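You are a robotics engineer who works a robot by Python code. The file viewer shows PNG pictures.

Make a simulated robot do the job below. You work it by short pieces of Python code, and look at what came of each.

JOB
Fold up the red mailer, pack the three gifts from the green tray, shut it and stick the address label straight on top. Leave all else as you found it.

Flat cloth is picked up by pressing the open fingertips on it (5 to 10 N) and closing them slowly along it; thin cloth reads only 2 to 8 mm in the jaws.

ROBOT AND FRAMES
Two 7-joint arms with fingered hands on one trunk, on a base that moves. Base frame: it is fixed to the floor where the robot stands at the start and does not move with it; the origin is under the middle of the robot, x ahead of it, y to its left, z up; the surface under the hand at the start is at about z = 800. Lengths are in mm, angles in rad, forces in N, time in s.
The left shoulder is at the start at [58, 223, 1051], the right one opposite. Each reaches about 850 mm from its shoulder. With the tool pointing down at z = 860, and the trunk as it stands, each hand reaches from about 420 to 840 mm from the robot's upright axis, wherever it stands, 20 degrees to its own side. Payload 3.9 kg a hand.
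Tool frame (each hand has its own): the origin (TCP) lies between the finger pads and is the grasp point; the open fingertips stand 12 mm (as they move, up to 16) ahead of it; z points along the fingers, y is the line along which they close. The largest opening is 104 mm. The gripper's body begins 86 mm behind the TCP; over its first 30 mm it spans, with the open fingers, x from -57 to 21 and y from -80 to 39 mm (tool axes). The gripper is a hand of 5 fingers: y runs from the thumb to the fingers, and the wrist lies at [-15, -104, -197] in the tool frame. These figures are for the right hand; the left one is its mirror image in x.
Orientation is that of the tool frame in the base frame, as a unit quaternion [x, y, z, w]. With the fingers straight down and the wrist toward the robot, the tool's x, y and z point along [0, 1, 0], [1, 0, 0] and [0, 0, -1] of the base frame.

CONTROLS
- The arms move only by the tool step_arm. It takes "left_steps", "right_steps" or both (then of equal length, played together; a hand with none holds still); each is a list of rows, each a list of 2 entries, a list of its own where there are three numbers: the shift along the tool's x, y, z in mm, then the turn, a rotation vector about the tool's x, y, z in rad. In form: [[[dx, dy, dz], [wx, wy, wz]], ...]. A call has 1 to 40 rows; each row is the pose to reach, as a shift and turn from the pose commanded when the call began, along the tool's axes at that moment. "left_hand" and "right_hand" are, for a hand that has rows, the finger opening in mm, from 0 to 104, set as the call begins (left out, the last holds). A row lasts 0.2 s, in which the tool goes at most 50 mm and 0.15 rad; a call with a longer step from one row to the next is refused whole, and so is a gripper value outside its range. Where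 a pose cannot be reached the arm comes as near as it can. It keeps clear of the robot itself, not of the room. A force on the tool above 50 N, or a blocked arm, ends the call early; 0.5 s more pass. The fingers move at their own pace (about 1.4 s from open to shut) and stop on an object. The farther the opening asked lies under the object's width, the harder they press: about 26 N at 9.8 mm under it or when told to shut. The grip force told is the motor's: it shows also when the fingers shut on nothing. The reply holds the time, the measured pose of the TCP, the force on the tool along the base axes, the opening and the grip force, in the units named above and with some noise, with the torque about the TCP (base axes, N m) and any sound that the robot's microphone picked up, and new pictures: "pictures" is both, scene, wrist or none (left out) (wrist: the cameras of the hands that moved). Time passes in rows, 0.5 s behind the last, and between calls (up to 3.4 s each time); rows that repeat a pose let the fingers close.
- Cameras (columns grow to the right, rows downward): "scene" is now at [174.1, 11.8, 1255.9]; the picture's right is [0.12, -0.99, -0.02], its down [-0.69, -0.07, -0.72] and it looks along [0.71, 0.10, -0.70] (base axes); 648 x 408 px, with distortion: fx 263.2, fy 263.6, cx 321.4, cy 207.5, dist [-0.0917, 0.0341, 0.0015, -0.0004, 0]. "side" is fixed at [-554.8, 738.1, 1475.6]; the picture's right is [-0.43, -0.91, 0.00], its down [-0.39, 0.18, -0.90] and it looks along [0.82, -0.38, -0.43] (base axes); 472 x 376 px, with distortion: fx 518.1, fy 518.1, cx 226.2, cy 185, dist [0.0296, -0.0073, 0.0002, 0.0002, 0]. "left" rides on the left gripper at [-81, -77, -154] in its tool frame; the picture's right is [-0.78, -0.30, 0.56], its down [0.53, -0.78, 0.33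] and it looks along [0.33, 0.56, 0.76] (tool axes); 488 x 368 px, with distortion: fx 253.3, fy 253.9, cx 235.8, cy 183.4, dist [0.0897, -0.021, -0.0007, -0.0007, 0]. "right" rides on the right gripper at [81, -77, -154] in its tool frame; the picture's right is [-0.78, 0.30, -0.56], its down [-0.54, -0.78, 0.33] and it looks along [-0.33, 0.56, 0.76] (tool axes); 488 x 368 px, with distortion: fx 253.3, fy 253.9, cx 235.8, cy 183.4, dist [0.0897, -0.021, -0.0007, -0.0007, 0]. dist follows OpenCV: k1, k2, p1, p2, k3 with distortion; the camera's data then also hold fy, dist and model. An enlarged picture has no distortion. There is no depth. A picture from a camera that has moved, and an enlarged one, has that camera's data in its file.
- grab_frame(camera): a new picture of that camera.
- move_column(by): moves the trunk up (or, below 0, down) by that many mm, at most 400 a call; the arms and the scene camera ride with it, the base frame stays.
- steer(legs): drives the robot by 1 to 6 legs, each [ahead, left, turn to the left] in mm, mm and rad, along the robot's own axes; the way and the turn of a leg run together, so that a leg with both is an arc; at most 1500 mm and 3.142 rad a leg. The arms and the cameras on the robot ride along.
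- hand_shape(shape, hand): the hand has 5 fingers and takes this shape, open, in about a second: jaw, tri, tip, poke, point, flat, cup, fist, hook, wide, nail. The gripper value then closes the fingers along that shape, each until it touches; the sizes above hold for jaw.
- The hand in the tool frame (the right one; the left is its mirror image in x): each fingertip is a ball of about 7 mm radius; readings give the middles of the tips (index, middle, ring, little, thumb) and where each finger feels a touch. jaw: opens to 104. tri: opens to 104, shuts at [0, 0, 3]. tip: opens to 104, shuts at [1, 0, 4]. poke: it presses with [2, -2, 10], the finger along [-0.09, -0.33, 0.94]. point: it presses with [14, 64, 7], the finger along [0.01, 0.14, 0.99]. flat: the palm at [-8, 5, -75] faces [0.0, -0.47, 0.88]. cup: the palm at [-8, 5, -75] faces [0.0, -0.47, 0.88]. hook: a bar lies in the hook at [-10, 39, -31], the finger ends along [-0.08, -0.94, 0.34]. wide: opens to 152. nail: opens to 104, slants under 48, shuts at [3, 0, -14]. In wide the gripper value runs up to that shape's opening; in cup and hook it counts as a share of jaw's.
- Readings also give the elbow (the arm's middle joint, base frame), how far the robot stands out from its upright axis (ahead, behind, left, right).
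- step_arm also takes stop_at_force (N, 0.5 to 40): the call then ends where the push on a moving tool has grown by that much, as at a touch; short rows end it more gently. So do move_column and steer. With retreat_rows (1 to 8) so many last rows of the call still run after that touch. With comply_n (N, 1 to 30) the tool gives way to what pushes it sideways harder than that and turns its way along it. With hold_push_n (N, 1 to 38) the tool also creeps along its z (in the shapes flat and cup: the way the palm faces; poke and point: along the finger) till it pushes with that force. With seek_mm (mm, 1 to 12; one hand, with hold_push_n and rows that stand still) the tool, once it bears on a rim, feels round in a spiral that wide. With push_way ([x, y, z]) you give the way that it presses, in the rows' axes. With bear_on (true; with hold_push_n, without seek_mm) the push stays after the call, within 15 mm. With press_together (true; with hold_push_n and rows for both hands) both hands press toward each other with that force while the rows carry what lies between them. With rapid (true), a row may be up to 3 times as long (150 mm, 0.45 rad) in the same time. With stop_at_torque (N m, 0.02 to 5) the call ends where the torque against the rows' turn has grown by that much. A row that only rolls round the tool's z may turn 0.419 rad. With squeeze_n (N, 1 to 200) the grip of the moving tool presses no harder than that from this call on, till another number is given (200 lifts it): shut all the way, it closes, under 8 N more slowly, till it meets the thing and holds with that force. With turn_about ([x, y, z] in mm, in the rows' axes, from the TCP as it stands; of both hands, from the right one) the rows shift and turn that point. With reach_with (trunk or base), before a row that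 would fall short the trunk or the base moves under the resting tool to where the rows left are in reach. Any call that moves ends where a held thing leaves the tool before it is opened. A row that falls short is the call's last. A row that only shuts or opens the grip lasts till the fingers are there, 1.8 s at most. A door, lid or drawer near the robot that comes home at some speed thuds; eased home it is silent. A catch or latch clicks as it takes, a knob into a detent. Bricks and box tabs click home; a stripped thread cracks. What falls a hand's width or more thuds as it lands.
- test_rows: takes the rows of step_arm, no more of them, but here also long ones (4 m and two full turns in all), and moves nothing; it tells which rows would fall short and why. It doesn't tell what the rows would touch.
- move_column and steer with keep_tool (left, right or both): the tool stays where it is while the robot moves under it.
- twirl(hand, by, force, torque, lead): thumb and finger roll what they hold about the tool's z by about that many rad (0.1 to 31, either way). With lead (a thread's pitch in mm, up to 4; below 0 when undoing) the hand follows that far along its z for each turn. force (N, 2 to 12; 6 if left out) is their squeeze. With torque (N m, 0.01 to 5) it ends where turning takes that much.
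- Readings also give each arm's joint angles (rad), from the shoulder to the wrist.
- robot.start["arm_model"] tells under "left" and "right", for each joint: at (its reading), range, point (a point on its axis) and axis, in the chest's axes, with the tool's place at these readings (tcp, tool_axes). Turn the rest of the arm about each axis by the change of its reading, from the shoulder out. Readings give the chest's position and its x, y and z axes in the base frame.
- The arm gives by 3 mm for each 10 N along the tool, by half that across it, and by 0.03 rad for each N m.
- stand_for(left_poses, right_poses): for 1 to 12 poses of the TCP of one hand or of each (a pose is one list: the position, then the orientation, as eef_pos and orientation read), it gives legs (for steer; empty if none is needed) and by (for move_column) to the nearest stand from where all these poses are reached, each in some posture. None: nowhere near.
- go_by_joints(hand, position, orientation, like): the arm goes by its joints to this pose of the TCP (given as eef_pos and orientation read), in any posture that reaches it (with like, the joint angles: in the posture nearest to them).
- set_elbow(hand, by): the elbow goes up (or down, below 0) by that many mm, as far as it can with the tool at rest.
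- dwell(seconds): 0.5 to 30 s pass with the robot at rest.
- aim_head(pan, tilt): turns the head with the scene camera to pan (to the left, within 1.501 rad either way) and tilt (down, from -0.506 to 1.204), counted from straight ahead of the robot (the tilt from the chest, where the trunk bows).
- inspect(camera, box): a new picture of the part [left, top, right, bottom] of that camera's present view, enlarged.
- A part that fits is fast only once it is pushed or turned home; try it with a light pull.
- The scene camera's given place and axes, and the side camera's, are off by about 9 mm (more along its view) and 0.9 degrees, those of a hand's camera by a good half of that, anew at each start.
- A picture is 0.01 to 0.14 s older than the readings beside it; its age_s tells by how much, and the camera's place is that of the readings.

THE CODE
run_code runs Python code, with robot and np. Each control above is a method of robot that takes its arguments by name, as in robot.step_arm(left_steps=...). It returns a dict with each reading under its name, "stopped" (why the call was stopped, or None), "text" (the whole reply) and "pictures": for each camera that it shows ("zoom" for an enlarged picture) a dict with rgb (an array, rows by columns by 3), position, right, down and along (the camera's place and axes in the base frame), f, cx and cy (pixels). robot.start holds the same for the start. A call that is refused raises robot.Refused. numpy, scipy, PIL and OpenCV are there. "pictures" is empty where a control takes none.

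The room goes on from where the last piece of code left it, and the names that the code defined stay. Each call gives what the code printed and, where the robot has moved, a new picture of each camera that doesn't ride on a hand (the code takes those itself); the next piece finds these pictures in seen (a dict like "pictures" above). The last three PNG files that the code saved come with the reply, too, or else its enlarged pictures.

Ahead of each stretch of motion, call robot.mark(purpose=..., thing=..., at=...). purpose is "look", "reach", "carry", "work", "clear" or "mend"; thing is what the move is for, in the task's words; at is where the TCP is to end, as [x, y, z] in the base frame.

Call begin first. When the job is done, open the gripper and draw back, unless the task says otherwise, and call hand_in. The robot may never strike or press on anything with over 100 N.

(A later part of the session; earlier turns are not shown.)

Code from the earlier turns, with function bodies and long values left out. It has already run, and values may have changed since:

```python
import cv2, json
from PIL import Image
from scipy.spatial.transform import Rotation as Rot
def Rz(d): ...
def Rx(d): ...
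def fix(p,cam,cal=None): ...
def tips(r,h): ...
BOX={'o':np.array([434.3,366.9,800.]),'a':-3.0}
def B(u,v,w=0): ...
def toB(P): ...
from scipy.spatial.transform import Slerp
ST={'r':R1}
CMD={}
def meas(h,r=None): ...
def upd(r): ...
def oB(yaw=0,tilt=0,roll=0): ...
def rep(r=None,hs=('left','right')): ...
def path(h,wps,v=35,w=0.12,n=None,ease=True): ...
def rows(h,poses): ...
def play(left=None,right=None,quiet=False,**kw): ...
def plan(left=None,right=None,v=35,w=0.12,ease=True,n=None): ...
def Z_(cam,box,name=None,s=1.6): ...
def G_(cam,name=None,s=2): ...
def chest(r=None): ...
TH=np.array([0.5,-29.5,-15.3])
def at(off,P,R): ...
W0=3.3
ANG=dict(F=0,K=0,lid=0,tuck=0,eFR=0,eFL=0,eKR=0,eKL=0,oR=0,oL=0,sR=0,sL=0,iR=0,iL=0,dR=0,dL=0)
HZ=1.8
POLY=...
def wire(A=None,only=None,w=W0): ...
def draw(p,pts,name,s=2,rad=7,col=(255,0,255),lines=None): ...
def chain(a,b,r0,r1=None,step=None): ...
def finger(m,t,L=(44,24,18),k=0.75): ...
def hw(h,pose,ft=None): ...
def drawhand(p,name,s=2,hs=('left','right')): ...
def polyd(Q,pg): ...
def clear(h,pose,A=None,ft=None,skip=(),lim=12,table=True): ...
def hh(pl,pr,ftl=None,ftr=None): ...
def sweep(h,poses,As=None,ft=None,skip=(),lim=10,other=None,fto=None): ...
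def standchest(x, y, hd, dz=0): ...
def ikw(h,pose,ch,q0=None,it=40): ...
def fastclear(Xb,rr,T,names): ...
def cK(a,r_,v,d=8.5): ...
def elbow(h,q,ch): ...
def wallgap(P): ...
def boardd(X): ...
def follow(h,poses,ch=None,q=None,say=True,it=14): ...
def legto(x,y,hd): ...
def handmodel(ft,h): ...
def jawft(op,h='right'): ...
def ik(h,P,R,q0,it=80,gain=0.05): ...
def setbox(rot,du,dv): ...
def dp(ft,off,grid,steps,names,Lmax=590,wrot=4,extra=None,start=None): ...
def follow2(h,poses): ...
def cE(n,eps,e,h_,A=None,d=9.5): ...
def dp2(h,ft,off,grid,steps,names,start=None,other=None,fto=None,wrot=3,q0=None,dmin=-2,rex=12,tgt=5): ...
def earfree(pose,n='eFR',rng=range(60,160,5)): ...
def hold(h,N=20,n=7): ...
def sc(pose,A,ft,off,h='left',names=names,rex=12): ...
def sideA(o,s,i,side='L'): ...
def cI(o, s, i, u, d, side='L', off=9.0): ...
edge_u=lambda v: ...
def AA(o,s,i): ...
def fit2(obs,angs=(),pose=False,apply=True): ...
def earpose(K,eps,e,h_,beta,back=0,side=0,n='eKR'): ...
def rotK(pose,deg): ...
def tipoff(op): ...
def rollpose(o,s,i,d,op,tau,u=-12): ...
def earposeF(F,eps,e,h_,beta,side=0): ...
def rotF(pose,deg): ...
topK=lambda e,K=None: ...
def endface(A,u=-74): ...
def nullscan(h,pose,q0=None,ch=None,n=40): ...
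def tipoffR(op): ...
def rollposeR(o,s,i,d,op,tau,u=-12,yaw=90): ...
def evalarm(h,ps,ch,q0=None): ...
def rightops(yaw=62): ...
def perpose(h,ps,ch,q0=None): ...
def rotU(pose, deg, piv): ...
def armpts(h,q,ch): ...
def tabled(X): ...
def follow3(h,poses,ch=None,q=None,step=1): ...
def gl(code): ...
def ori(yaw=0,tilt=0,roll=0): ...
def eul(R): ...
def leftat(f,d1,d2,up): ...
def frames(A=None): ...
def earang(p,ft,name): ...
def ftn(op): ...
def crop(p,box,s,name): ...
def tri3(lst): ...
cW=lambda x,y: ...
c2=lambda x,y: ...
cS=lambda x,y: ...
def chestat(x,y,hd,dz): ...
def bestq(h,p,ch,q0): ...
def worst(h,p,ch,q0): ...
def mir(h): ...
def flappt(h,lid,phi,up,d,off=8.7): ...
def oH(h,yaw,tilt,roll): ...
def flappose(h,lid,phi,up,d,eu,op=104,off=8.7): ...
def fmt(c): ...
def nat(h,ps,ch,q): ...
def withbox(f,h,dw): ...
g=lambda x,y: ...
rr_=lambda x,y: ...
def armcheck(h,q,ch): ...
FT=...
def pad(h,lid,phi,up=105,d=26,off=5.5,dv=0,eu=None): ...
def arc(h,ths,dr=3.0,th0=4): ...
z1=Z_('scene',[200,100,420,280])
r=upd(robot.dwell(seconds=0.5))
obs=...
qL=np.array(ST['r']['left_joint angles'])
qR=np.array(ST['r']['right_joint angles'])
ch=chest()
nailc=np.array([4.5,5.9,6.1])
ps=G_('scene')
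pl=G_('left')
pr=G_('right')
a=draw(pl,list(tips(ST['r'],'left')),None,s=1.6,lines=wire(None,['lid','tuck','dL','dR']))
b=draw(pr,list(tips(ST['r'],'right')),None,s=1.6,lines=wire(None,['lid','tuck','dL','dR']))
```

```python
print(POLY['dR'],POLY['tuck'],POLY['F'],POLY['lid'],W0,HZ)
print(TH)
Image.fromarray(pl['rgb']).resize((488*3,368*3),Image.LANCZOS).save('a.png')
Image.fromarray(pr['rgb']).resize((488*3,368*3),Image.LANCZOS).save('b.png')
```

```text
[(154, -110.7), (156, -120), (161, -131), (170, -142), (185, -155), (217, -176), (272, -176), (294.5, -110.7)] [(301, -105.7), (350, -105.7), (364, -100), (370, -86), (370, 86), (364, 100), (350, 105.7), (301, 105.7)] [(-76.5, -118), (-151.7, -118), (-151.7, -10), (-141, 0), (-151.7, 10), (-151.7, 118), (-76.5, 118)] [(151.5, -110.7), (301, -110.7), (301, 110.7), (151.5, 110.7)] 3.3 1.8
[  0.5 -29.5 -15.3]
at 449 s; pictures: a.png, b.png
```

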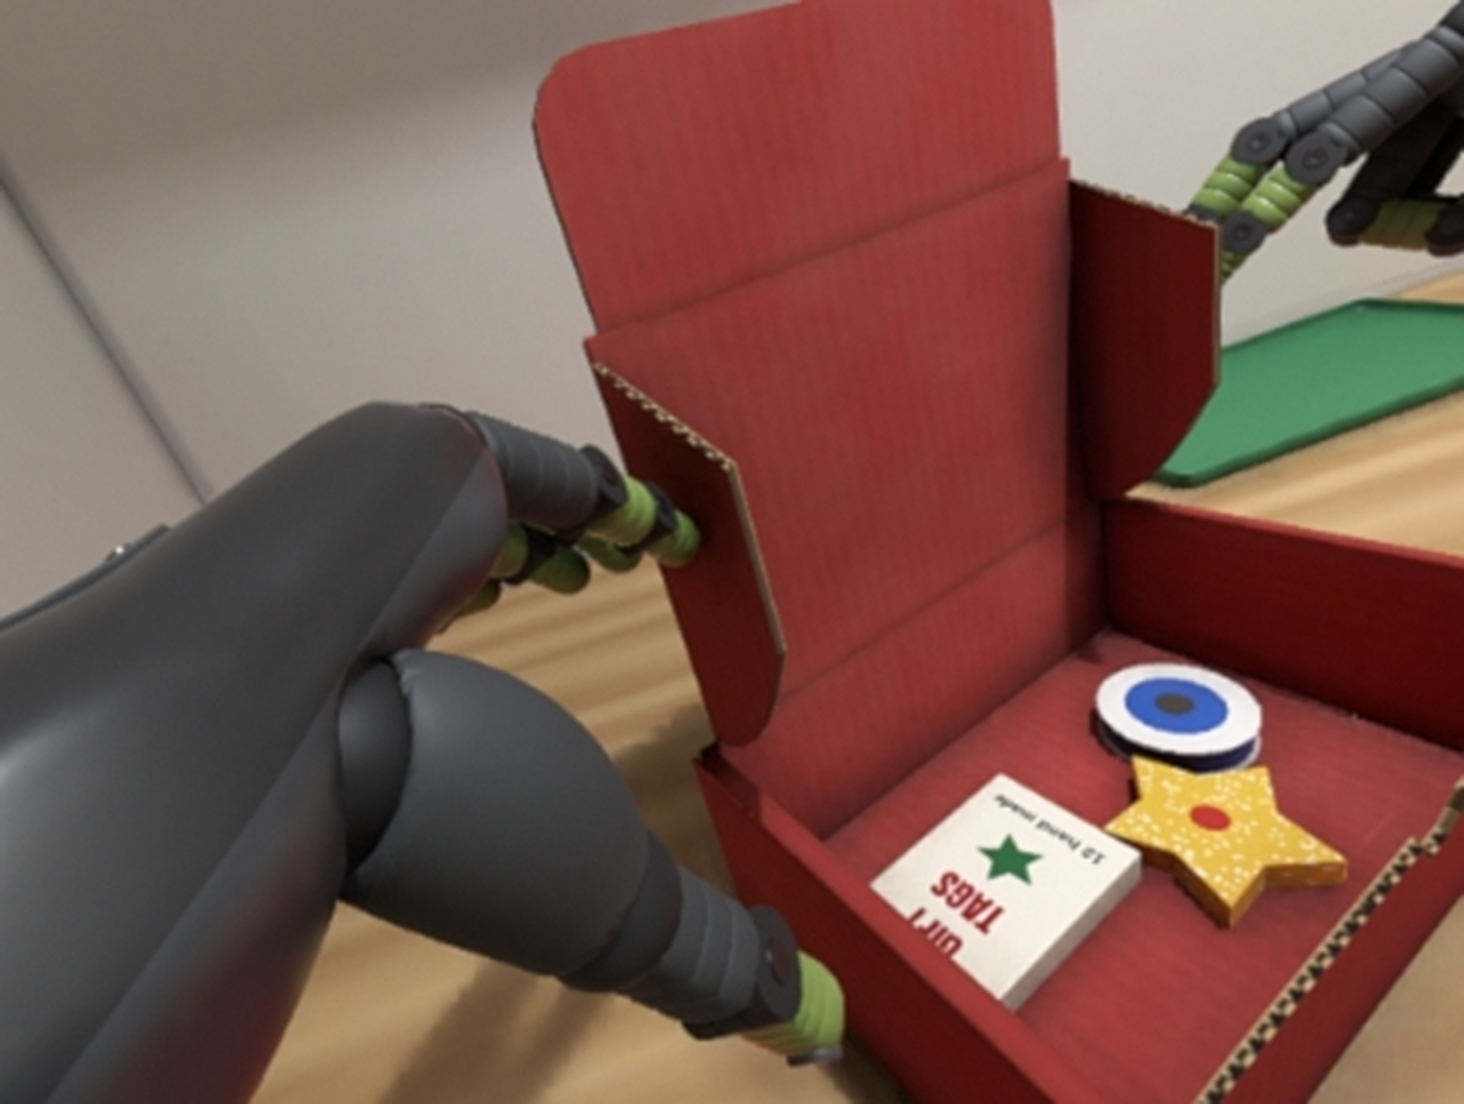

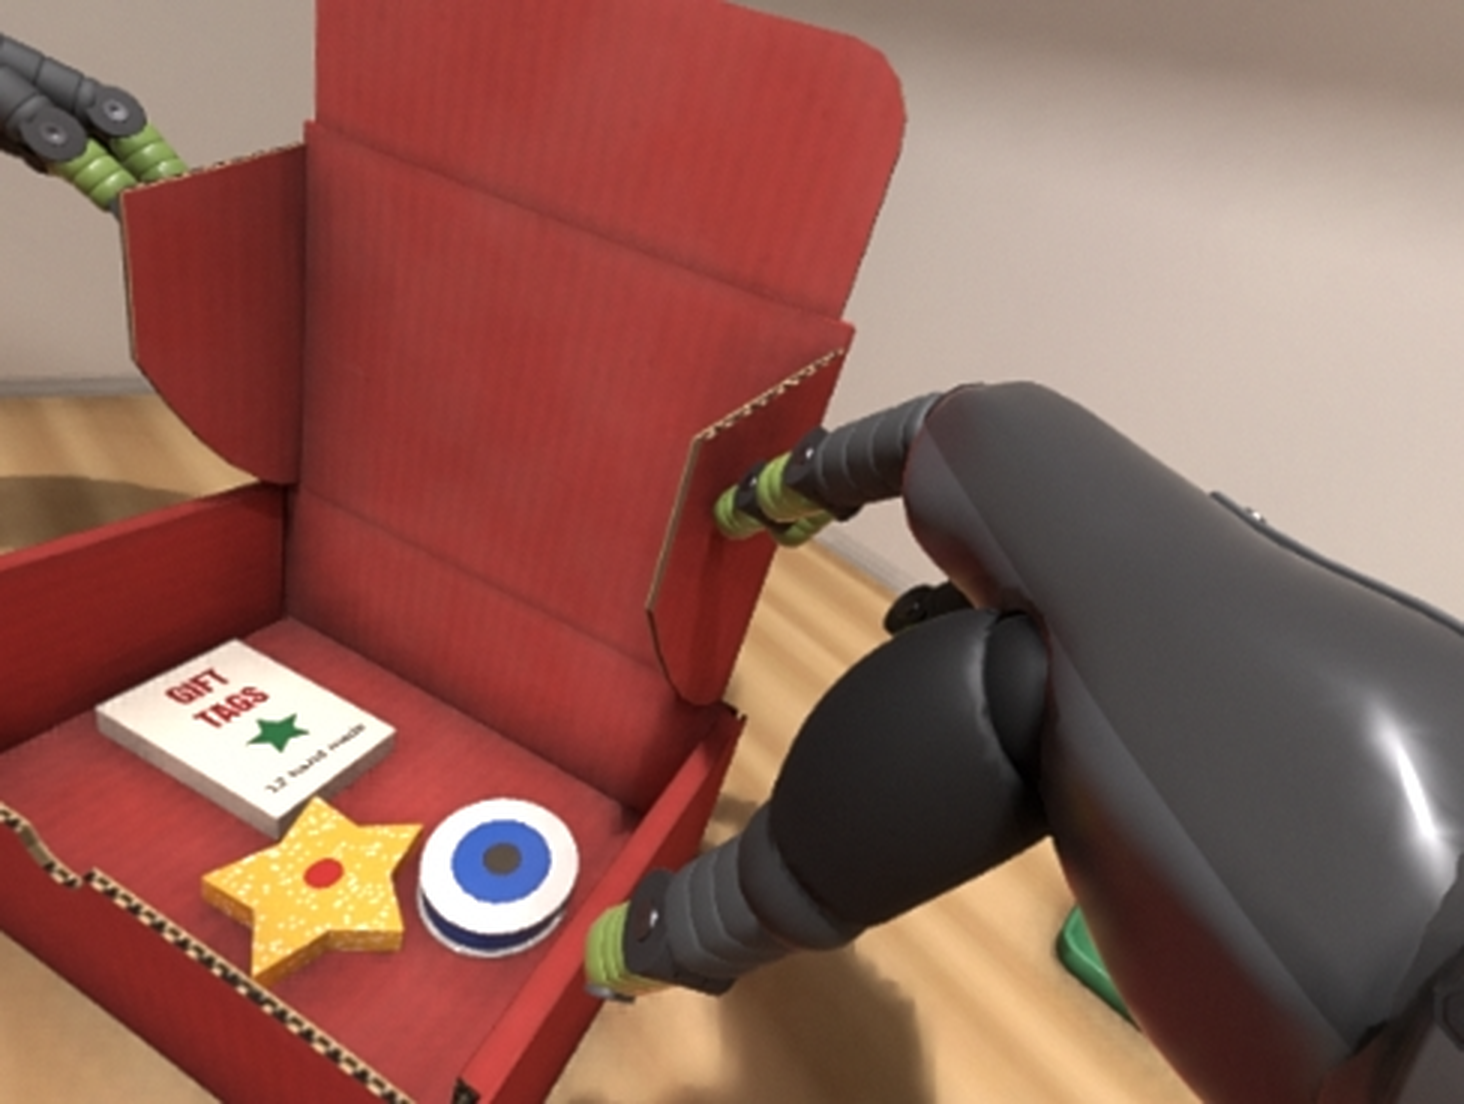

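```python
obs=[(pl,(588,341),3,'lid',(301,110.7)),(pl,(1068,158),3,'lid',(301,-110.7)),(pl,(733,463),3,'dL',(272,176,1.8)),(pl,(783,655),3,'dL',(217,176,1.8)),(pl,(1216,226),3,'dR',(272,-176,1.8)),(pl,(1217,385),3,'dR',(217,-176,1.8)),
(pr,(854,326),3,'lid',(301,-110.7)),(pr,(306,122),3,'lid',(301,110.7)),(pr,(697,438),3,'dR',(272,-176,1.8)),(pr,(650,610),3,'dR',(217,-176,1.8)),(pr,(124,193),3,'dL',(272,176,1.8)),(pr,(133,357),3,'dL',(217,176,1.8)),
(pr,(287,617),3,'base',(73.5,113)),(pl,(1105,630),3,'base',(73.5,-113))]
print(list(POLY))
try: fit2(obs,('lid','dL','dR'),True)
except Exception as e: print(e)
for h in('left','right'):
    n='dL' if h=='left' else 'dR'; T_=frames()[n]; t=toB(tips(ST['r'],h))
    q=(t-T_[:3,3])@T_[:3,:3]; print(h,'up',q[:2,0]-151.5,'d',np.abs(q[:2,1])-110.7,'off',HZ-q[:2,2]); print(t)
draw(ps,[],'a.png',s=2.2,lines=wire(None,['lid','tuck','dL','dR','F','K','oL','oR']))
```

```text
['base', 'F', 'K', 'lid', 'tuck', 'eKL', 'eFL', 'oL', 'sL', 'iL', 'dL', 'eKR', 'eFR', 'oR', 'sR', 'iR', 'dR']
box [538.6 412.5 800. ] 16.94 {'lid': 3.6, 'dL': 89.4, 'dR': 103.2} res [2.5 2.2 1.8 0.3 1.4 1.6 0.7 1.7 1.4 1.4 1.7 1.9 2.3 2.6]
left up [102.5  96.5] d [39.3 27.5] off [ 9.1 20.3]
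[[ 46.8 120.2 180. ]
 [ 58.5 131.3 173.7]
 [ 67.5 144.6 170.7]
 [ 68.4 169.3 176.7]
 [-43.1 161.7 119.8]]
right up [100.4  99.2] d [54.5 38. ] off [ 8.  15.4]
[[  31.1 -106.1  178.3]
 [  45.4 -117.   176.8]
 [ -22.1 -176.5  183.2]
 [ -20.9 -189.3  184.1]
 [ -60.3 -135.3  126.2]]
at 449 s; pictures: a.png
```

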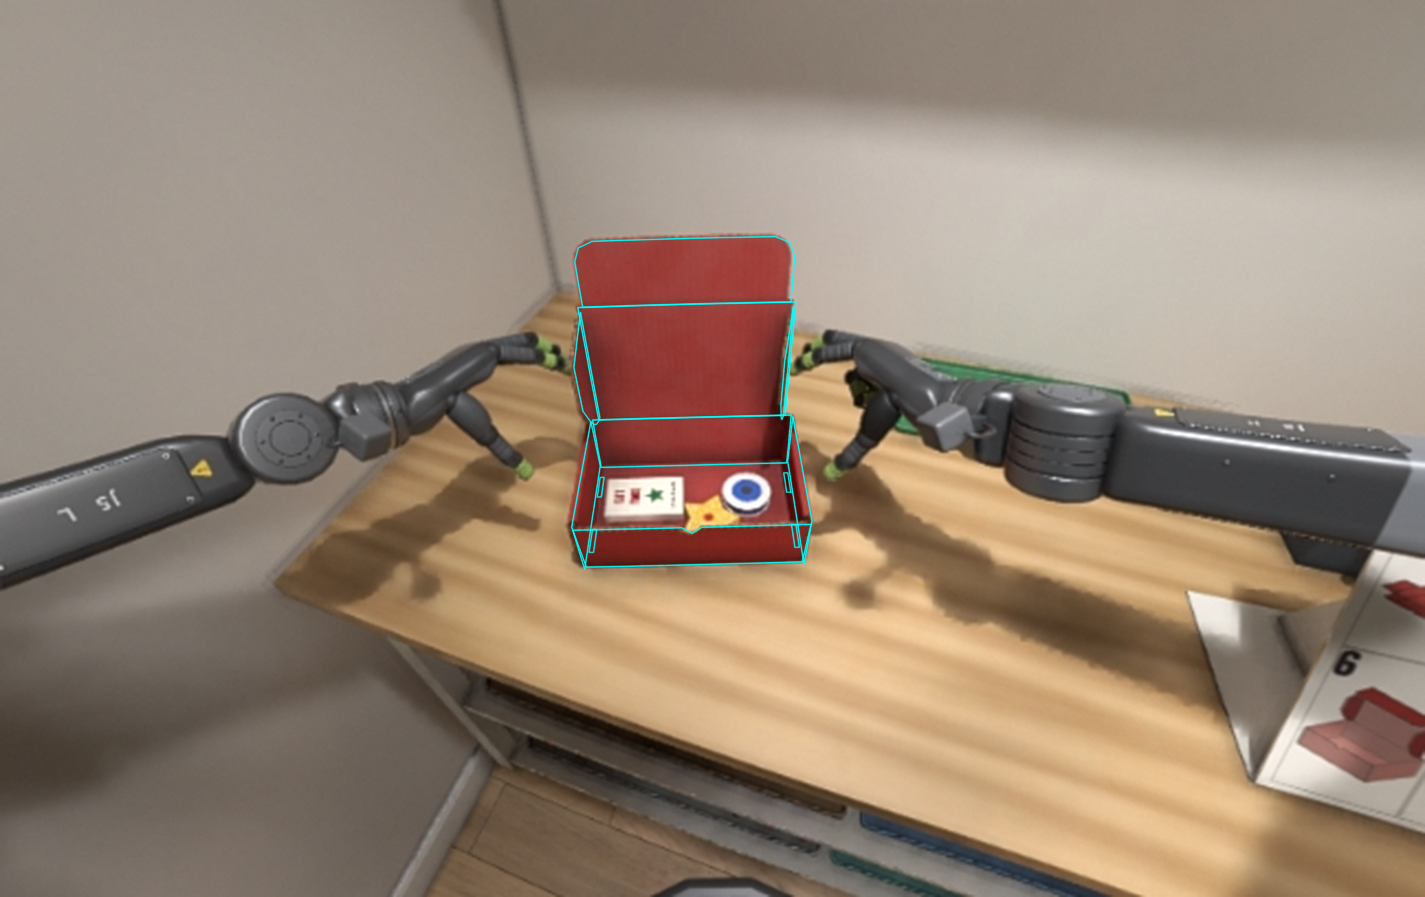

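```python
def arc2(h,ths,e0,e1,d=32,dr=3.0,th0=4,phi=99.5,up=105):
    o=[]
    for t in ths:
        s=np.clip((t-th0)/(60-th0),0,1); eu=tuple(np.array(e0)*(1-s)+np.array(e1)*s)
        o.append(pad(h,t,phi,up=up-dr*min(1,(t-th0)/15),d=d,eu=eu))
    return o
ths=np.arange(4,69,8)
for e0,e1 in[((0,42,38),(0,42,38)),((0,42,38),(0,30,30)),((0,42,38),(-5,25,35)),((0,45,45),(0,30,40))]:
    print('==',e0,e1)
    A={h:arc2(h,ths,e0,e1) for h in('left','right')}
    As=[{'lid':t,'dL':99.5,'dR':99.5} for t in ths]
    for h in A:
        o='right' if h=='left' else 'left'
        sweep(h,A[h],As,FT[h],lim=12,other=A[o],fto=FT[o])
        pre=path(h,[A[h][0]],n=5)
        follow3(h,pre+A[h][1:])
        print('  thumb',[toB(p+R@FT[h][4]).round(0).tolist() for p,R in A[h][::2]])
```

```text
== (0, 42, 38) (0, 42, 38)
left {'idxT/dL': (-3.0, 6), 'thT/F': (-2.2, 4), 'midT/sL': (-0.7, 8), 'idx/dL': (-0.6, 8), 'midT/oL': (-0.2, 8), 'th/F': (2.3, 4), 'midT/iL': (4.0, 8), 'mid/sL': (4.6, 8), 'mid/oL': (5.0, 8), 'midT/eFL': (6.6, 8), 'idxT/sL': (8.7, 8), 'mid/iL': (9.2, 8), 'ringT/oL': (10.0, 8), 'idxT/iL': (10.0, 8), 'mid/eFL': (10.7, 8), 'midT/dL': (10.8, 0), 'ringT/sL': (11.5, 8), 'idxT/oL': (11.9, 8)} hands (96, 'cam', 'cam', 0)
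left 0.45/43/180 0.45/46/170 0.44/53/161 0.40/62/153 0.39/73/148 0.35/72/141 0.32/71/133 0.30/71/126 0.28/71/117 0.28/72/108 0.29/73/98 0.30/75/87 0.33/78/75 elbow [ 121.   738.  1023.8]
  thumb [[-36.0, 68.0, 117.0], [-63.0, 68.0, 101.0], [-85.0, 68.0, 82.0], [-102.0, 68.0, 57.0], [-111.0, 68.0, 29.0]]
right {'thT/F': (-3.2, 4), 'midT/sR': (-3.1, 8), 'idxT/dR': (-3.0, 6), 'midT/oR': (-2.3, 8), 'idx/dR': (-0.4, 8), 'th/F': (1.1, 4), 'midT/iR': (1.7, 8), 'mid/sR': (2.2, 8), 'mid/oR': (2.7, 8), 'ring/eFR': (3.4, 7), 'ring/oR': (3.5, 7), 'ring/F': (3.8, 7), 'midT/eFR': (4.2, 8), 'ring/sR': (6.0, 7), 'mid/iR': (6.8, 8), 'mid/eFR': (8.1, 8), 'idxT/sR': (8.7, 8), 'midT/dR': (9.3, 0), 'idxT/iR': (10.0, 8), 'ring/iR': (10.7, 7), 'idxT/oR': (11.9, 8)} hands (96, 'cam', 'cam', 0)
right 0.48/75/189 0.45/61/178 0.42/44/165 0.42/31/155 0.43/26/147 0.40/25/140 0.37/24/131 0.34/23/123 0.33/23/112 0.33/22/100 0.33/22/87 0.35/22/73 0.37/22/59 elbow [ 362.3 -109.3  969.8]
  thumb [[-35.0, -69.0, 116.0], [-62.0, -69.0, 100.0], [-85.0, -69.0, 81.0], [-101.0, -69.0, 56.0], [-110.0, -69.0, 28.0]]
== (0, 42, 38) (0, 30, 30)
left {'idxT/dL': (-3.0, 6), 'idx/dL': (-1.2, 8), 'midT/sL': (1.5, 8), 'midT/oL': (2.0, 8), 'midT/iL': (6.1, 8), 'thT/F': (7.2, 4), 'mid/sL': (7.3, 8), 'mid/oL': (7.8, 8), 'idxT/sL': (8.7, 8), 'midT/eFL': (8.8, 8), 'idxT/iL': (10.0, 8), 'midT/dL': (10.8, 0), 'idx/lid': (11.1, 8), 'mid/iL': (11.6, 8), 'idxT/oL': (11.9, 8)} hands (96, 'cam', 'cam', 0)
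left 0.45/43/180 0.45/46/170 0.44/53/161 0.40/62/153 0.39/73/148 0.34/70/148 0.30/67/147 0.27/65/147 0.25/63/145 0.23/61/142 0.22/61/138 0.23/60/132 0.24/62/120 elbow [ 123.7  753.8 1092.8]
  thumb [[-36.0, 68.0, 117.0], [-67.0, 74.0, 104.0], [-94.0, 80.0, 88.0], [-114.0, 85.0, 67.0], [-125.0, 88.0, 41.0]]
right {'idxT/dR': (-3.0, 6), 'idx/dR': (-1.1, 8), 'midT/sR': (-0.5, 8), 'midT/oR': (0.1, 8), 'midT/iR': (4.1, 8), 'mid/sR': (5.2, 8), 'mid/oR': (5.7, 8), 'thT/F': (6.2, 4), 'midT/eFR': (6.3, 8), 'idxT/sR': (8.7, 8), 'midT/dR': (9.3, 0), 'mid/iR': (9.6, 8), 'idxT/iR': (10.0, 8), 'mid/eFR': (11.2, 8), 'th/F': (11.5, 4), 'idx/lid': (11.7, 8), 'idxT/oR': (11.9, 8)} hands (96, 'cam', 'cam', 0)
right 0.48/75/189 0.45/61/178 0.42/44/165 0.42/31/155 0.43/26/147 0.39/26/147 0.35/27/145 0.31/29/144 0.29/30/141 0.27/31/136 0.26/33/131 0.26/34/124 0.28/32/110 elbow [ 372.5 -130.7 1011.5]
  thumb [[-35.0, -69.0, 116.0], [-67.0, -75.0, 103.0], [-94.0, -81.0, 87.0], [-114.0, -86.0, 66.0], [-125.0, -89.0, 40.0]]
== (0, 42, 38) (-5, 25, 35)
left {'idxT/dL': (-3.0, 6), 'idx/dL': (-0.8, 8), 'midT/sL': (-0.1, 8), 'midT/oL': (0.4, 8), 'midT/iL': (4.6, 8), 'mid/sL': (5.8, 8), 'mid/oL': (6.2, 8), 'midT/eFL': (6.9, 8), 'idxT/sL': (8.7, 8), 'idxT/iL': (10.0, 8), 'mid/iL': (10.2, 8), 'midT/dL': (10.8, 0), 'ringT/oL': (11.0, 8), 'idxT/oL': (11.9, 8), 'mid/eFL': (12.0, 8)} hands (96, 'cam', 'cam', 0)
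left 0.45/43/180 0.45/46/170 0.44/53/161 0.40/62/153 0.39/73/148 0.34/70/150 0.30/67/151 0.27/65/152 0.24/63/151 0.22/61/150 0.22/60/147 0.22/60/142 0.23/61/129 elbow [ 122.6  754.5 1094.2]
  thumb [[-36.0, 68.0, 117.0], [-68.0, 72.0, 107.0], [-96.0, 75.0, 94.0], [-116.0, 78.0, 75.0], [-127.0, 79.0, 50.0]]
right {'idxT/dR': (-3.0, 6), 'midT/sR': (-2.1, 8), 'midT/oR': (-1.3, 8), 'idx/dR': (-0.7, 8), 'midT/iR': (2.6, 8), 'mid/sR': (3.7, 8), 'mid/oR': (4.2, 8), 'midT/eFR': (4.5, 8), 'mid/iR': (8.2, 8), 'idxT/sR': (8.7, 8), 'midT/dR': (9.3, 0), 'mid/eFR': (9.5, 8), 'idxT/iR': (10.0, 8), 'thT/F': (11.6, 4), 'ring/oR': (11.9, 8), 'idxT/oR': (11.9, 8)} hands (96, 'cam', 'cam', 0)
right 0.48/75/189 0.45/61/178 0.42/44/165 0.42/31/155 0.43/26/147 0.38/26/149 0.34/27/149 0.31/28/149 0.28/29/148 0.26/30/145 0.25/31/140 0.25/32/135 0.27/31/121 elbow [ 373.2 -128.8 1010.7]
  thumb [[-35.0, -69.0, 116.0], [-68.0, -73.0, 106.0], [-95.0, -76.0, 93.0], [-116.0, -79.0, 74.0], [-127.0, -80.0, 49.0]]
== (0, 45, 45) (0, 30, 40)
left {'idxT/dL': (-3.0, 6), 'midT/sL': (-1.6, 8), 'midT/oL': (-1.0, 8), 'idx/dL': (-0.2, 8), 'midT/iL': (3.2, 8), 'mid/sL': (4.3, 8), 'mid/oL': (4.6, 8), 'midT/eFL': (5.9, 8), 'idxT/sL': (8.7, 8), 'mid/iL': (8.9, 8), 'midT/dL': (9.4, 0), 'ringT/oL': (9.5, 8), 'thT/F': (9.6, 4), 'idxT/iL': (10.0, 8), 'mid/eFL': (10.8, 8), 'ringT/sL': (11.0, 8), 'idxT/oL': (11.9, 8)} hands (98, 'cam', 'cam', 0)
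left 0.45/42/177 0.45/45/163 0.45/51/150 0.41/62/140 0.41/76/133 0.36/71/134 0.32/67/133 0.29/64/133 0.26/61/132 0.25/58/130 0.24/56/127 0.25/55/122 0.27/57/109 elbow [  89.   760.5 1054.2]
  thumb [[-31.0, 57.0, 119.0], [-64.0, 63.0, 107.0], [-93.0, 70.0, 92.0], [-114.0, 76.0, 71.0], [-125.0, 79.0, 45.0]]
right {'midT/sR': (-3.6, 8), 'idxT/dR': (-3.0, 6), 'midT/oR': (-2.6, 8), 'idx/dR': (-0.1, 8), 'midT/iR': (1.2, 8), 'mid/sR': (2.2, 8), 'mid/oR': (2.6, 8), 'midT/eFR': (3.6, 8), 'mid/iR': (6.8, 8), 'midT/dR': (7.7, 0), 'mid/eFR': (8.3, 8), 'thT/F': (8.4, 4), 'idxT/sR': (8.7, 8), 'idxT/iR': (10.0, 8), 'ring/oR': (11.0, 8), 'mid/dR': (11.8, 0), 'idxT/oR': (11.9, 8)} hands (98, 'cam', 'cam', 0)
right 0.48/73/186 0.45/57/171 0.43/39/154 0.44/26/140 0.46/22/122 0.41/22/123 0.36/23/125 0.33/25/126 0.30/28/127 0.28/32/123 0.28/35/118 0.28/38/112 0.30/37/97 elbow [ 355.9 -143.2  995.1]
  thumb [[-31.0, -58.0, 118.0], [-64.0, -64.0, 106.0], [-92.0, -71.0, 91.0], [-113.0, -77.0, 70.0], [-125.0, -80.0, 44.0]]
at 449 s; pictures: none, as the robot has not moved
```

```python
def track(obs,new):
    o=[]
    for p,uv,s_,n,c in obs:
        q=new[id(p)]; g0=cv2.cvtColor(p['rgb'],cv2.COLOR_RGB2GRAY); g1=cv2.cvtColor(q['rgb'],cv2.COLOR_RGB2GRAY)
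        x=np.array([[uv]],np.float32)/s_; y,st,e=cv2.calcOpticalFlowPyrLK(g0,g1,x,None,winSize=(17,17),maxLevel=2)
        o.append((q,y[0,0]*s_,s_,n,c)); print((y-x)[0,0].round(1),end=' ')
    print(); return o
pl2=G_('left'); pr2=G_('right')
o_prev=BOX['o'].copy()
obs2=track(obs,{id(pl):pl2,id(pr):pr2}); fit2(obs2,('lid','dL','dR'),True)
assert np.linalg.norm(BOX['o']-o_prev)<8
E0=(0,42,38); E1=(0,26,33)
W={}
for h in('left','right'):
    Ra=CMD[h][1]; Rb=oH(h,*E0); sl=Slerp([0,1],Rot.from_matrix([Ra,Rb]))
    d1=40 if h=='right' else 34
    W[h]=[at(FT[h][0],flappt(h,4,82,103,d1,7.5),sl(0.2).as_matrix()),at(FT[h][0],flappt(h,4,83,105,32,7),sl(0.7).as_matrix()),pad(h,4,99.5,d=32,eu=E0)]
pn=plan(W['left'],W['right'],v=18,w=0.07)
print(len(pn['left']))
r=robot.test_rows(**{h+'_steps':rows(h,x) for h,x in pn.items()}); print(r['text'][:300])
robot.mark(purpose='work',thing='dust flaps of the mailer lid',at=W['right'][-1][0].tolist())
r=play(**pn,pictures='wrist')
pl=fix(r['pictures']['left'],'left'); pr=fix(r['pictures']['right'],'right')
ANG.update(dL=99,dR=99)
a=draw(pl,list(tips(ST['r'],'left')),'a.png',s=3,lines=wire(None,['lid','dL','dR']))
b=draw(pr,list(tips(ST['r'],'right')),'b.png',s=3,lines=wire(None,['lid','dL','dR']))
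print(r['left_fingertips'],r['right_fingertips'])
```

```text
[-0.8 -0.3] [-0.5  0.2] [-6.  -2.1] [-5.5 -2.5] [ 3.8 14.6] [-0.1 -0.8] [2.9 0.7] [8.3 1.7] [3.8 0.1] [3.1 0.3] [ 3.9 -3.6] [ 8.4 -0.5] [ 5.  -1.7] [0.5 1.1] 
box [542.8 415.1 800. ] 15.09 {'lid': 4.3, 'dL': 88.9, 'dR': 101.1} res [ 2.3  3.8  3.8  0.9 12.7  2.   1.7  3.2  0.8  0.3  2.8  1.   2.4  3.5]
13
every row is in reach
left fingertips at the last pose, as now bent (base frame): [[566.0, 537.0, 982.0], [563.0, 549.0, 971.0], [558.0, 563.0, 964.0], [538.0, 579.0, 964.0], [492.0, 471.0, 916.0]]
right fingertips at the last pose, as now bent (base frame): [[620.0, 323.0, 981.0], [626.0, 310.0, 97
left tcpB [  8.2  93.7 148.7] F [-0.1  1.4  0.5] w 101.5 g 0.0 elbB [-294.8  419.2  318.4] marg 0.41
right tcpB [  5.  -96.1 149.2] F [ 0.5 -1.9  0.5] w 94.7 g 0.0 elbB [-270.9 -448.4  220.1] marg 0.43
  > left_touch: [[-10.8, 56.9, 5.2], -, -, -, -]
  > right_touch: [[12.0, 47.4, 9.2], -, -, -, -]
  > left joints allow a turn about the tool's z of: [1.745, -1.92]
  > right joints allow a turn about the tool's z of: [1.745, -1.396]
[[-7.2, 59.1, 1.7], [11.1, 59.0, 4.0], [26.9, 60.6, 0.1], [42.7, 56.8, -19.4], [0.5, -59.5, 1.3]] [[8.6, 48.8, 5.9], [-7.6, 59.2, 3.9], [-25.0, -7.4, -54.4], [-35.4, -8.4, -61.9], [-0.2, -59.1, 1.4]]
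at 455 s; pictures: scene, side, a.png, b.png
```

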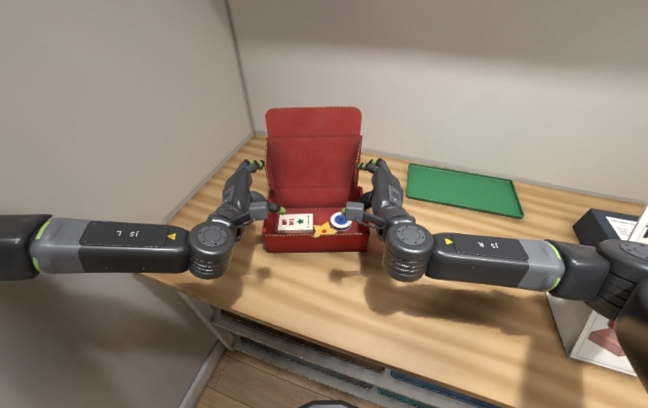

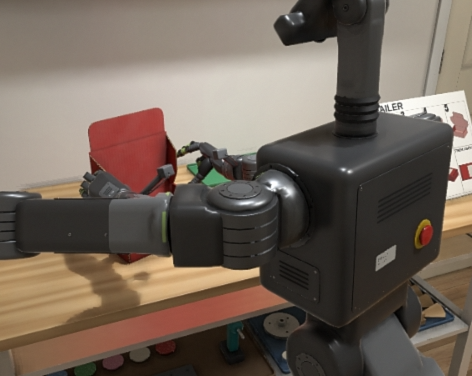

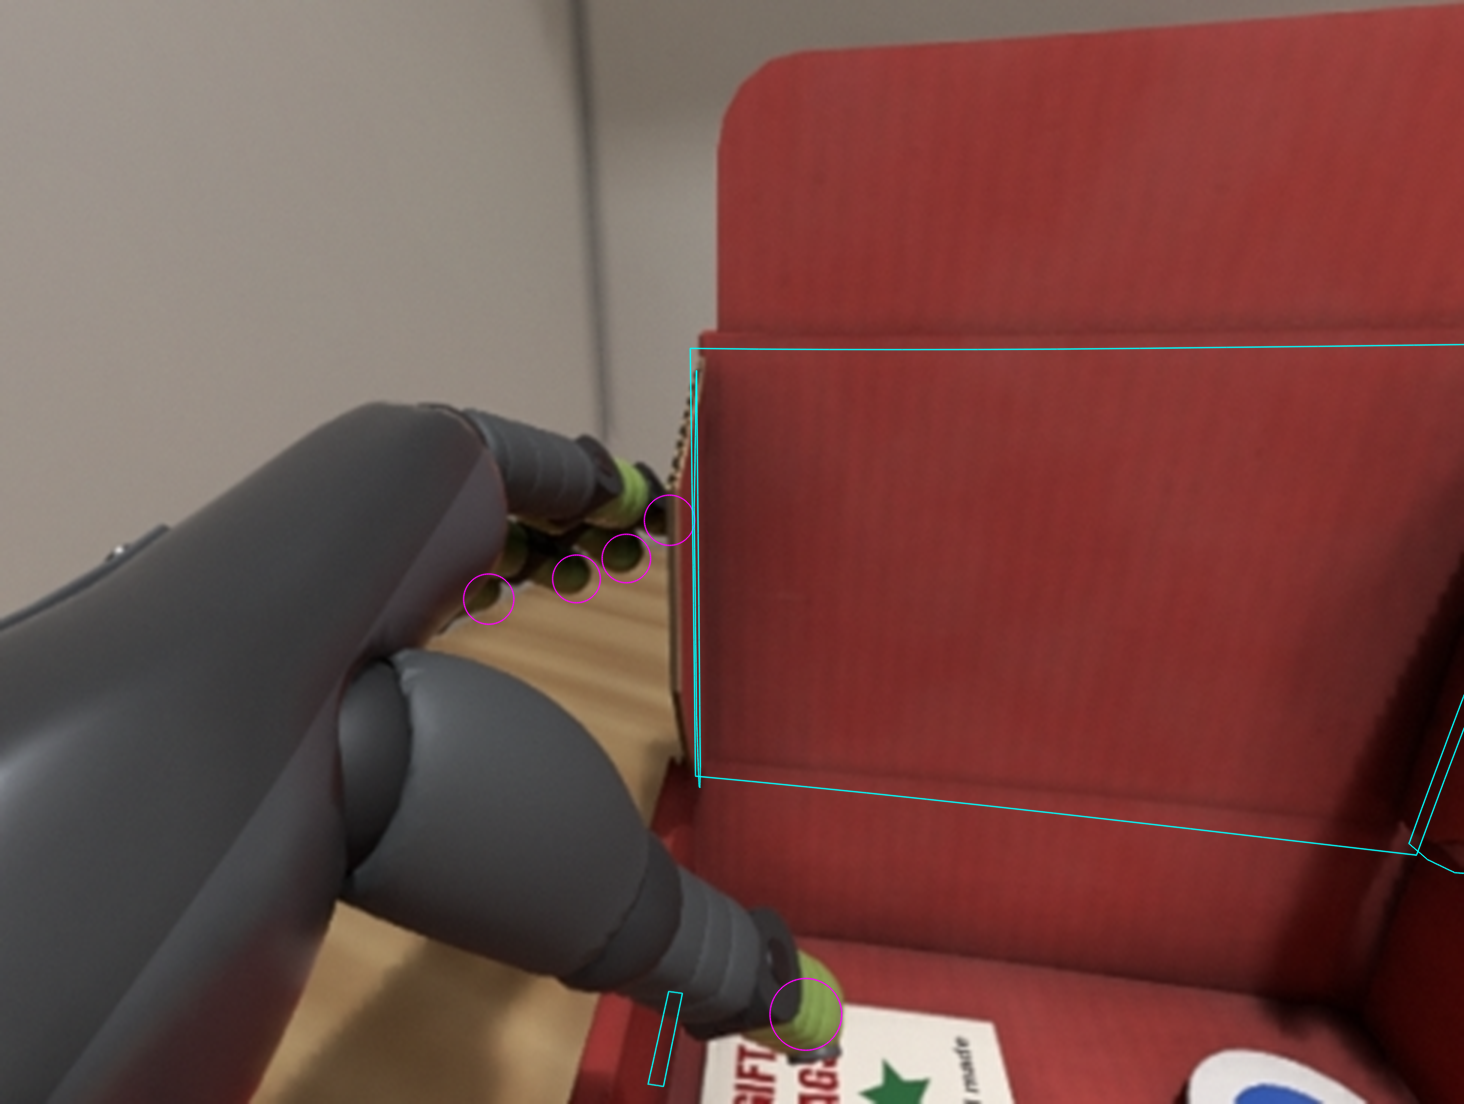

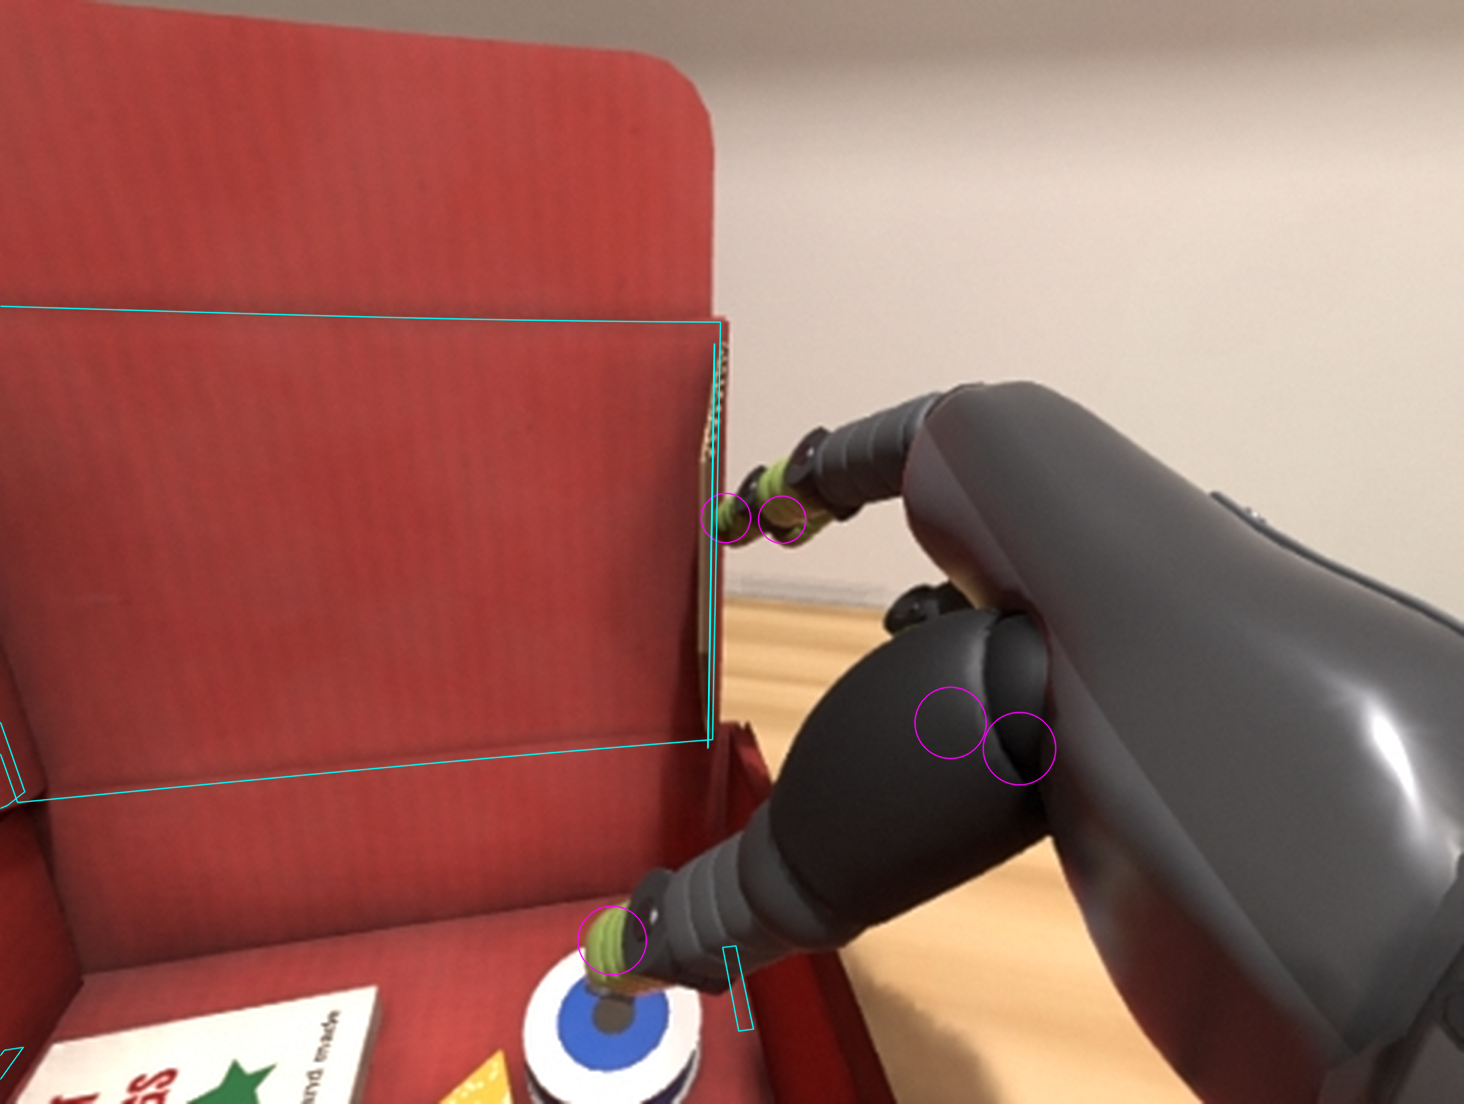

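```python
obs=[(pl,(700,332),3,'lid',(301,110.7)),(pl,(675,490),3,'dL',(272,176,1.8)),(pl,(676,692),3,'dL',(217,176,1.8)),(pl,(1358,1003),3,'base',(73.5,-113)),
(pr,(728,318),3,'lid',(301,-110.7)),(pr,(704,460),3,'dR',(272,-176,1.8)),(pr,(703,653),3,'dR',(217,-176,1.8)),(pr,(80,975),3,'base',(73.5,113))]
fit2(obs,('lid','dL','dR'),True)
def onflap():
    o={}
    for h in('left','right'):
        n='dL' if h=='left' else 'dR'; T_=frames()[n]; t=toB(tips(ST['r'],h))
        q=(t-T_[:3,3])@T_[:3,:3]; o[h]=(q[0,0]-151.5,abs(q[0,1])-110.7,HZ-q[0,2]); print(h,'up,d,off',np.round(o[h],1),'tip',t[0])
    return o
onflap()
ps=fix(seen['scene'],'scene')
pz=Z_('scene',[240,90,400,270]); draw(pz,[],'a.png',s=2.2,lines=wire(None,['lid','tuck','dL','dR','F','K','oL','oR']))
pl2=G_('left'); pr2=G_('right'); obs2=track(obs,{id(pl):pl2,id(pr):pr2})
```

```text
box [556.5 413.2 800. ] 16.48 {'lid': 5.1, 'dL': 90.5, 'dR': 104.1} res [3.7 2.2 1.6 3.3 1.7 1.2 2.5 1.9]
left up,d,off [106.8  40.1   5.8] tip [ 43.2 116.2 183.3]
right up,d,off [100.1  53.7   4.9] tip [  30.1 -102.3  176.7]
[-0.2  0.4] [ 6.3 11.4] [6.9 2.2] [-1.3 -3.2] [ 0.7 -0.5] [0.7 0.5] [ 0.2 -1.1] [ 0.4 -0.7]
at 458 s; pictures: a.png
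```

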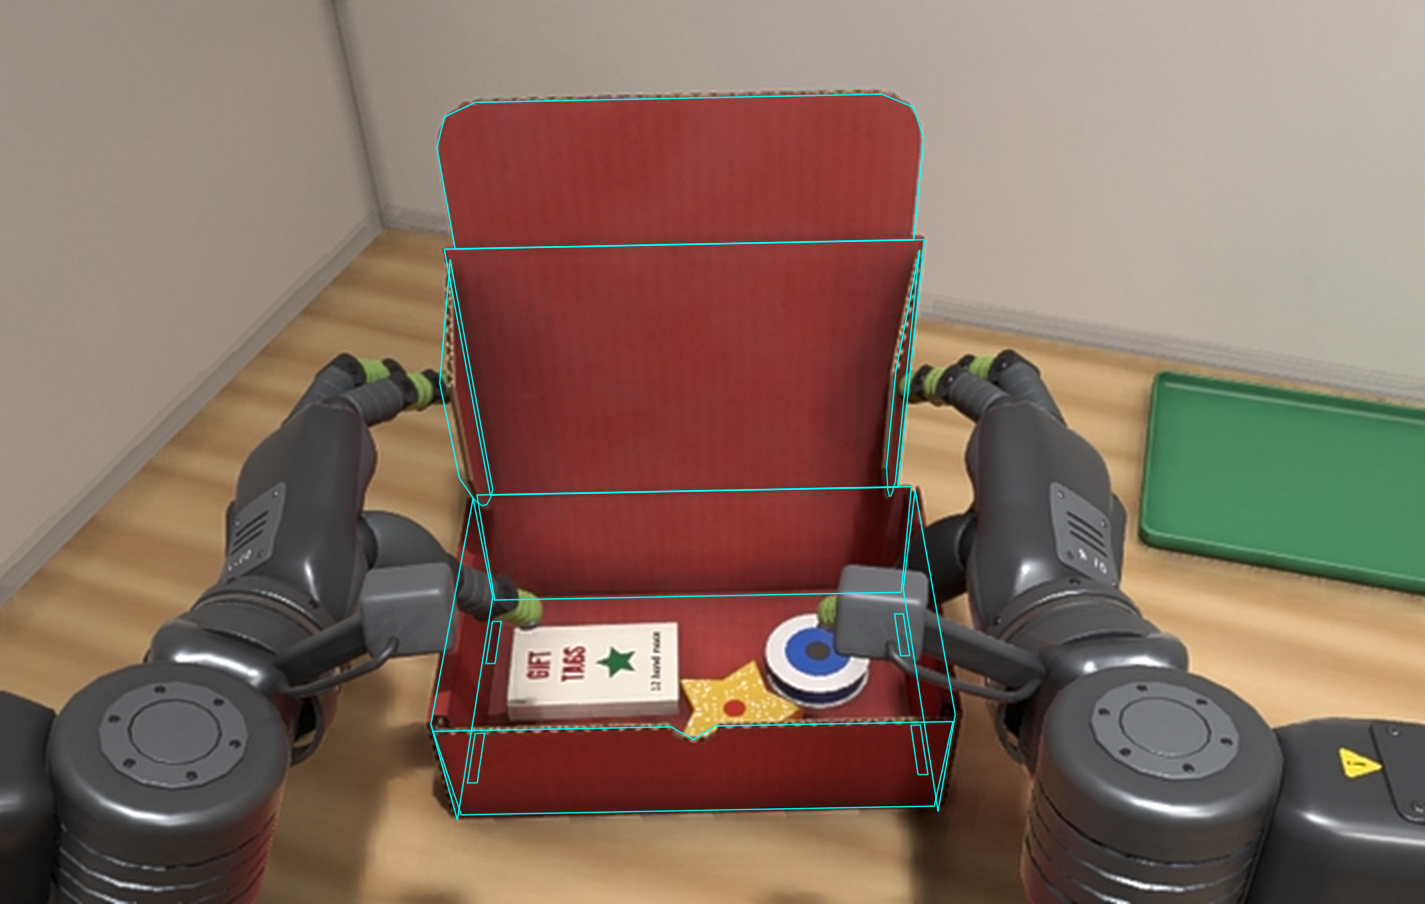

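```python
r=ST['r']; FT={h:np.array(r[h+'_fingertips']) for h in('left','right')}
def swing(h,ths,th0,e0,e1,dr=3.0,dv=0,the=45):
    P0=toB(CMD[h][0]+CMD[h][1]@FT[h][0]); T0=frames({'lid':th0})['lid']; q=(P0-T0[:3,3])@T0[:3,:3]
    Ra=CMD[h][1]; sl=Slerp([0,1],Rot.from_matrix([Ra,oH(h,*e1)])); o=[]
    for t in ths:
        T1=frames({'lid':t})['lid']; s=min(1,(t-th0)/14); qq=q.copy(); rad=np.array([q[0]-151.5,0,q[2]-HZ]); qq-=rad/np.linalg.norm(rad)*dr*s
        qq[1]-=mir(h)*dv*min(1,(t-th0)/5)
        o.append(at(FT[h][0],B(*(T1[:3,:3]@qq+T1[:3,3])),sl(min(1,(t-th0)/(the-th0))).as_matrix()))
    return o
print(mir('left'))
th0=ANG['lid']; ths=np.linspace(th0+3,56,12)
A={'left':swing('left',ths,th0,E0,E1,dv=4),'right':swing('right',ths,th0,E0,E1,dv=0)}
As=[{'lid':t,'dL':98,'dR':103} for t in ths]
for h in A:
    o='right' if h=='left' else 'left'
    sweep(h,A[h],As,FT[h],lim=12,other=A[o],fto=FT[o]); follow3(h,A[h])
    print([toB(p+R@FT[h][0]).round(0).tolist() for p,R in A[h][::2]+A[h][-1:]])
```

```text
1
left {'idxT/dL': (-2.0, 2), 'idx/dL': (0.4, 11), 'midT/dL': (11.4, 1)} hands (98, 'cam', 'cam', 0)
left 0.41/71/150 0.38/69/152 0.36/67/154 0.34/64/155 0.32/62/157 0.31/61/158 0.29/59/159 0.28/58/159 0.28/57/159 0.27/56/155 0.27/56/148 0.28/57/140 elbow [ 115.8  759.3 1113.6]
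[[38.0, 113.0, 181.0], [23.0, 112.0, 171.0], [10.0, 112.0, 161.0], [-2.0, 112.0, 149.0], [-12.0, 112.0, 135.0], [-20.0, 112.0, 120.0], [-23.0, 112.0, 112.0]]
right {'idxT/dR': (-7.0, 1), 'idx/dR': (-5.2, 11), 'midT/dR': (8.5, 7), 'midT/sR': (9.3, 11), 'midT/oR': (10.9, 11), 'midT/iR': (10.9, 11), 'mid/dR': (11.1, 9)} hands (98, 'cam', 'cam', 0)
right 0.43/27/148 0.41/28/149 0.39/29/150 0.37/30/151 0.35/31/152 0.34/33/152 0.33/35/152 0.33/37/151 0.32/39/151 0.32/40/146 0.33/39/138 0.34/38/130 elbow [ 376.8 -132.7 1029.3]
[[27.0, -101.0, 172.0], [15.0, -101.0, 161.0], [3.0, -101.0, 149.0], [-7.0, -101.0, 136.0], [-15.0, -101.0, 122.0], [-21.0, -101.0, 107.0], [-23.0, -101.0, 99.0]]
at 458 s; pictures: none, as the robot has not moved
```

```python
pn=plan(A['left'],A['right'],v=11,w=0.06); print(len(pn['left']))
robot.mark(purpose='work',thing='lid with its dust flaps',at=A['right'][-1][0].tolist())
r=play(**pn,pictures='wrist')
pl=fix(r['pictures']['left'],'left'); pr=fix(r['pictures']['right'],'right')
ANG.update(lid=56,dL=97,dR=102)
a=draw(pl,list(tips(ST['r'],'left')),'a.png',s=3,lines=wire(None,['lid','dL','dR','F','tuck']))
b=draw(pr,list(tips(ST['r'],'right')),'b.png',s=3,lines=wire(None,['lid','dL','dR','F','tuck']))
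pz=Z_('scene',[230,100,410,290]); draw(pz,[],'c.png',s=2.2,lines=wire(None,['lid','tuck','dL','dR','F','K','oL','oR']))
print(r['left_fingertips'],r['right_fingertips'])
```

```text
11
left tcpB [-75.7 104.2  88.5] F [-1.2 -0.8  0.2] w 103.0 g 0.0 elbB [-320.6  456.   315.5] marg 0.28
right tcpB [-67.9 -96.9  81.3] F [-0.3  0.5 -0.7] w 94.9 g 0.0 elbB [-325.9 -472.2  227.7] marg 0.33
  > left joints allow a turn about the tool's z of: [0.873, -1.745]
  > right joints allow a turn about the tool's z of: [1.745, -5.76]
[[-6.3, 55.7, 3.9], [11.1, 59.0, 4.0], [26.9, 60.6, 0.1], [42.7, 56.8, -19.4], [0.5, -59.5, 1.3]] [[9.1, 57.5, 2.9], [-9.0, 58.8, 4.1], [-25.0, -7.4, -54.4], [-35.4, -8.4, -61.9], [-0.2, -59.1, 1.4]]
at 463 s; pictures: scene, side, a.png, b.png, c.png
```

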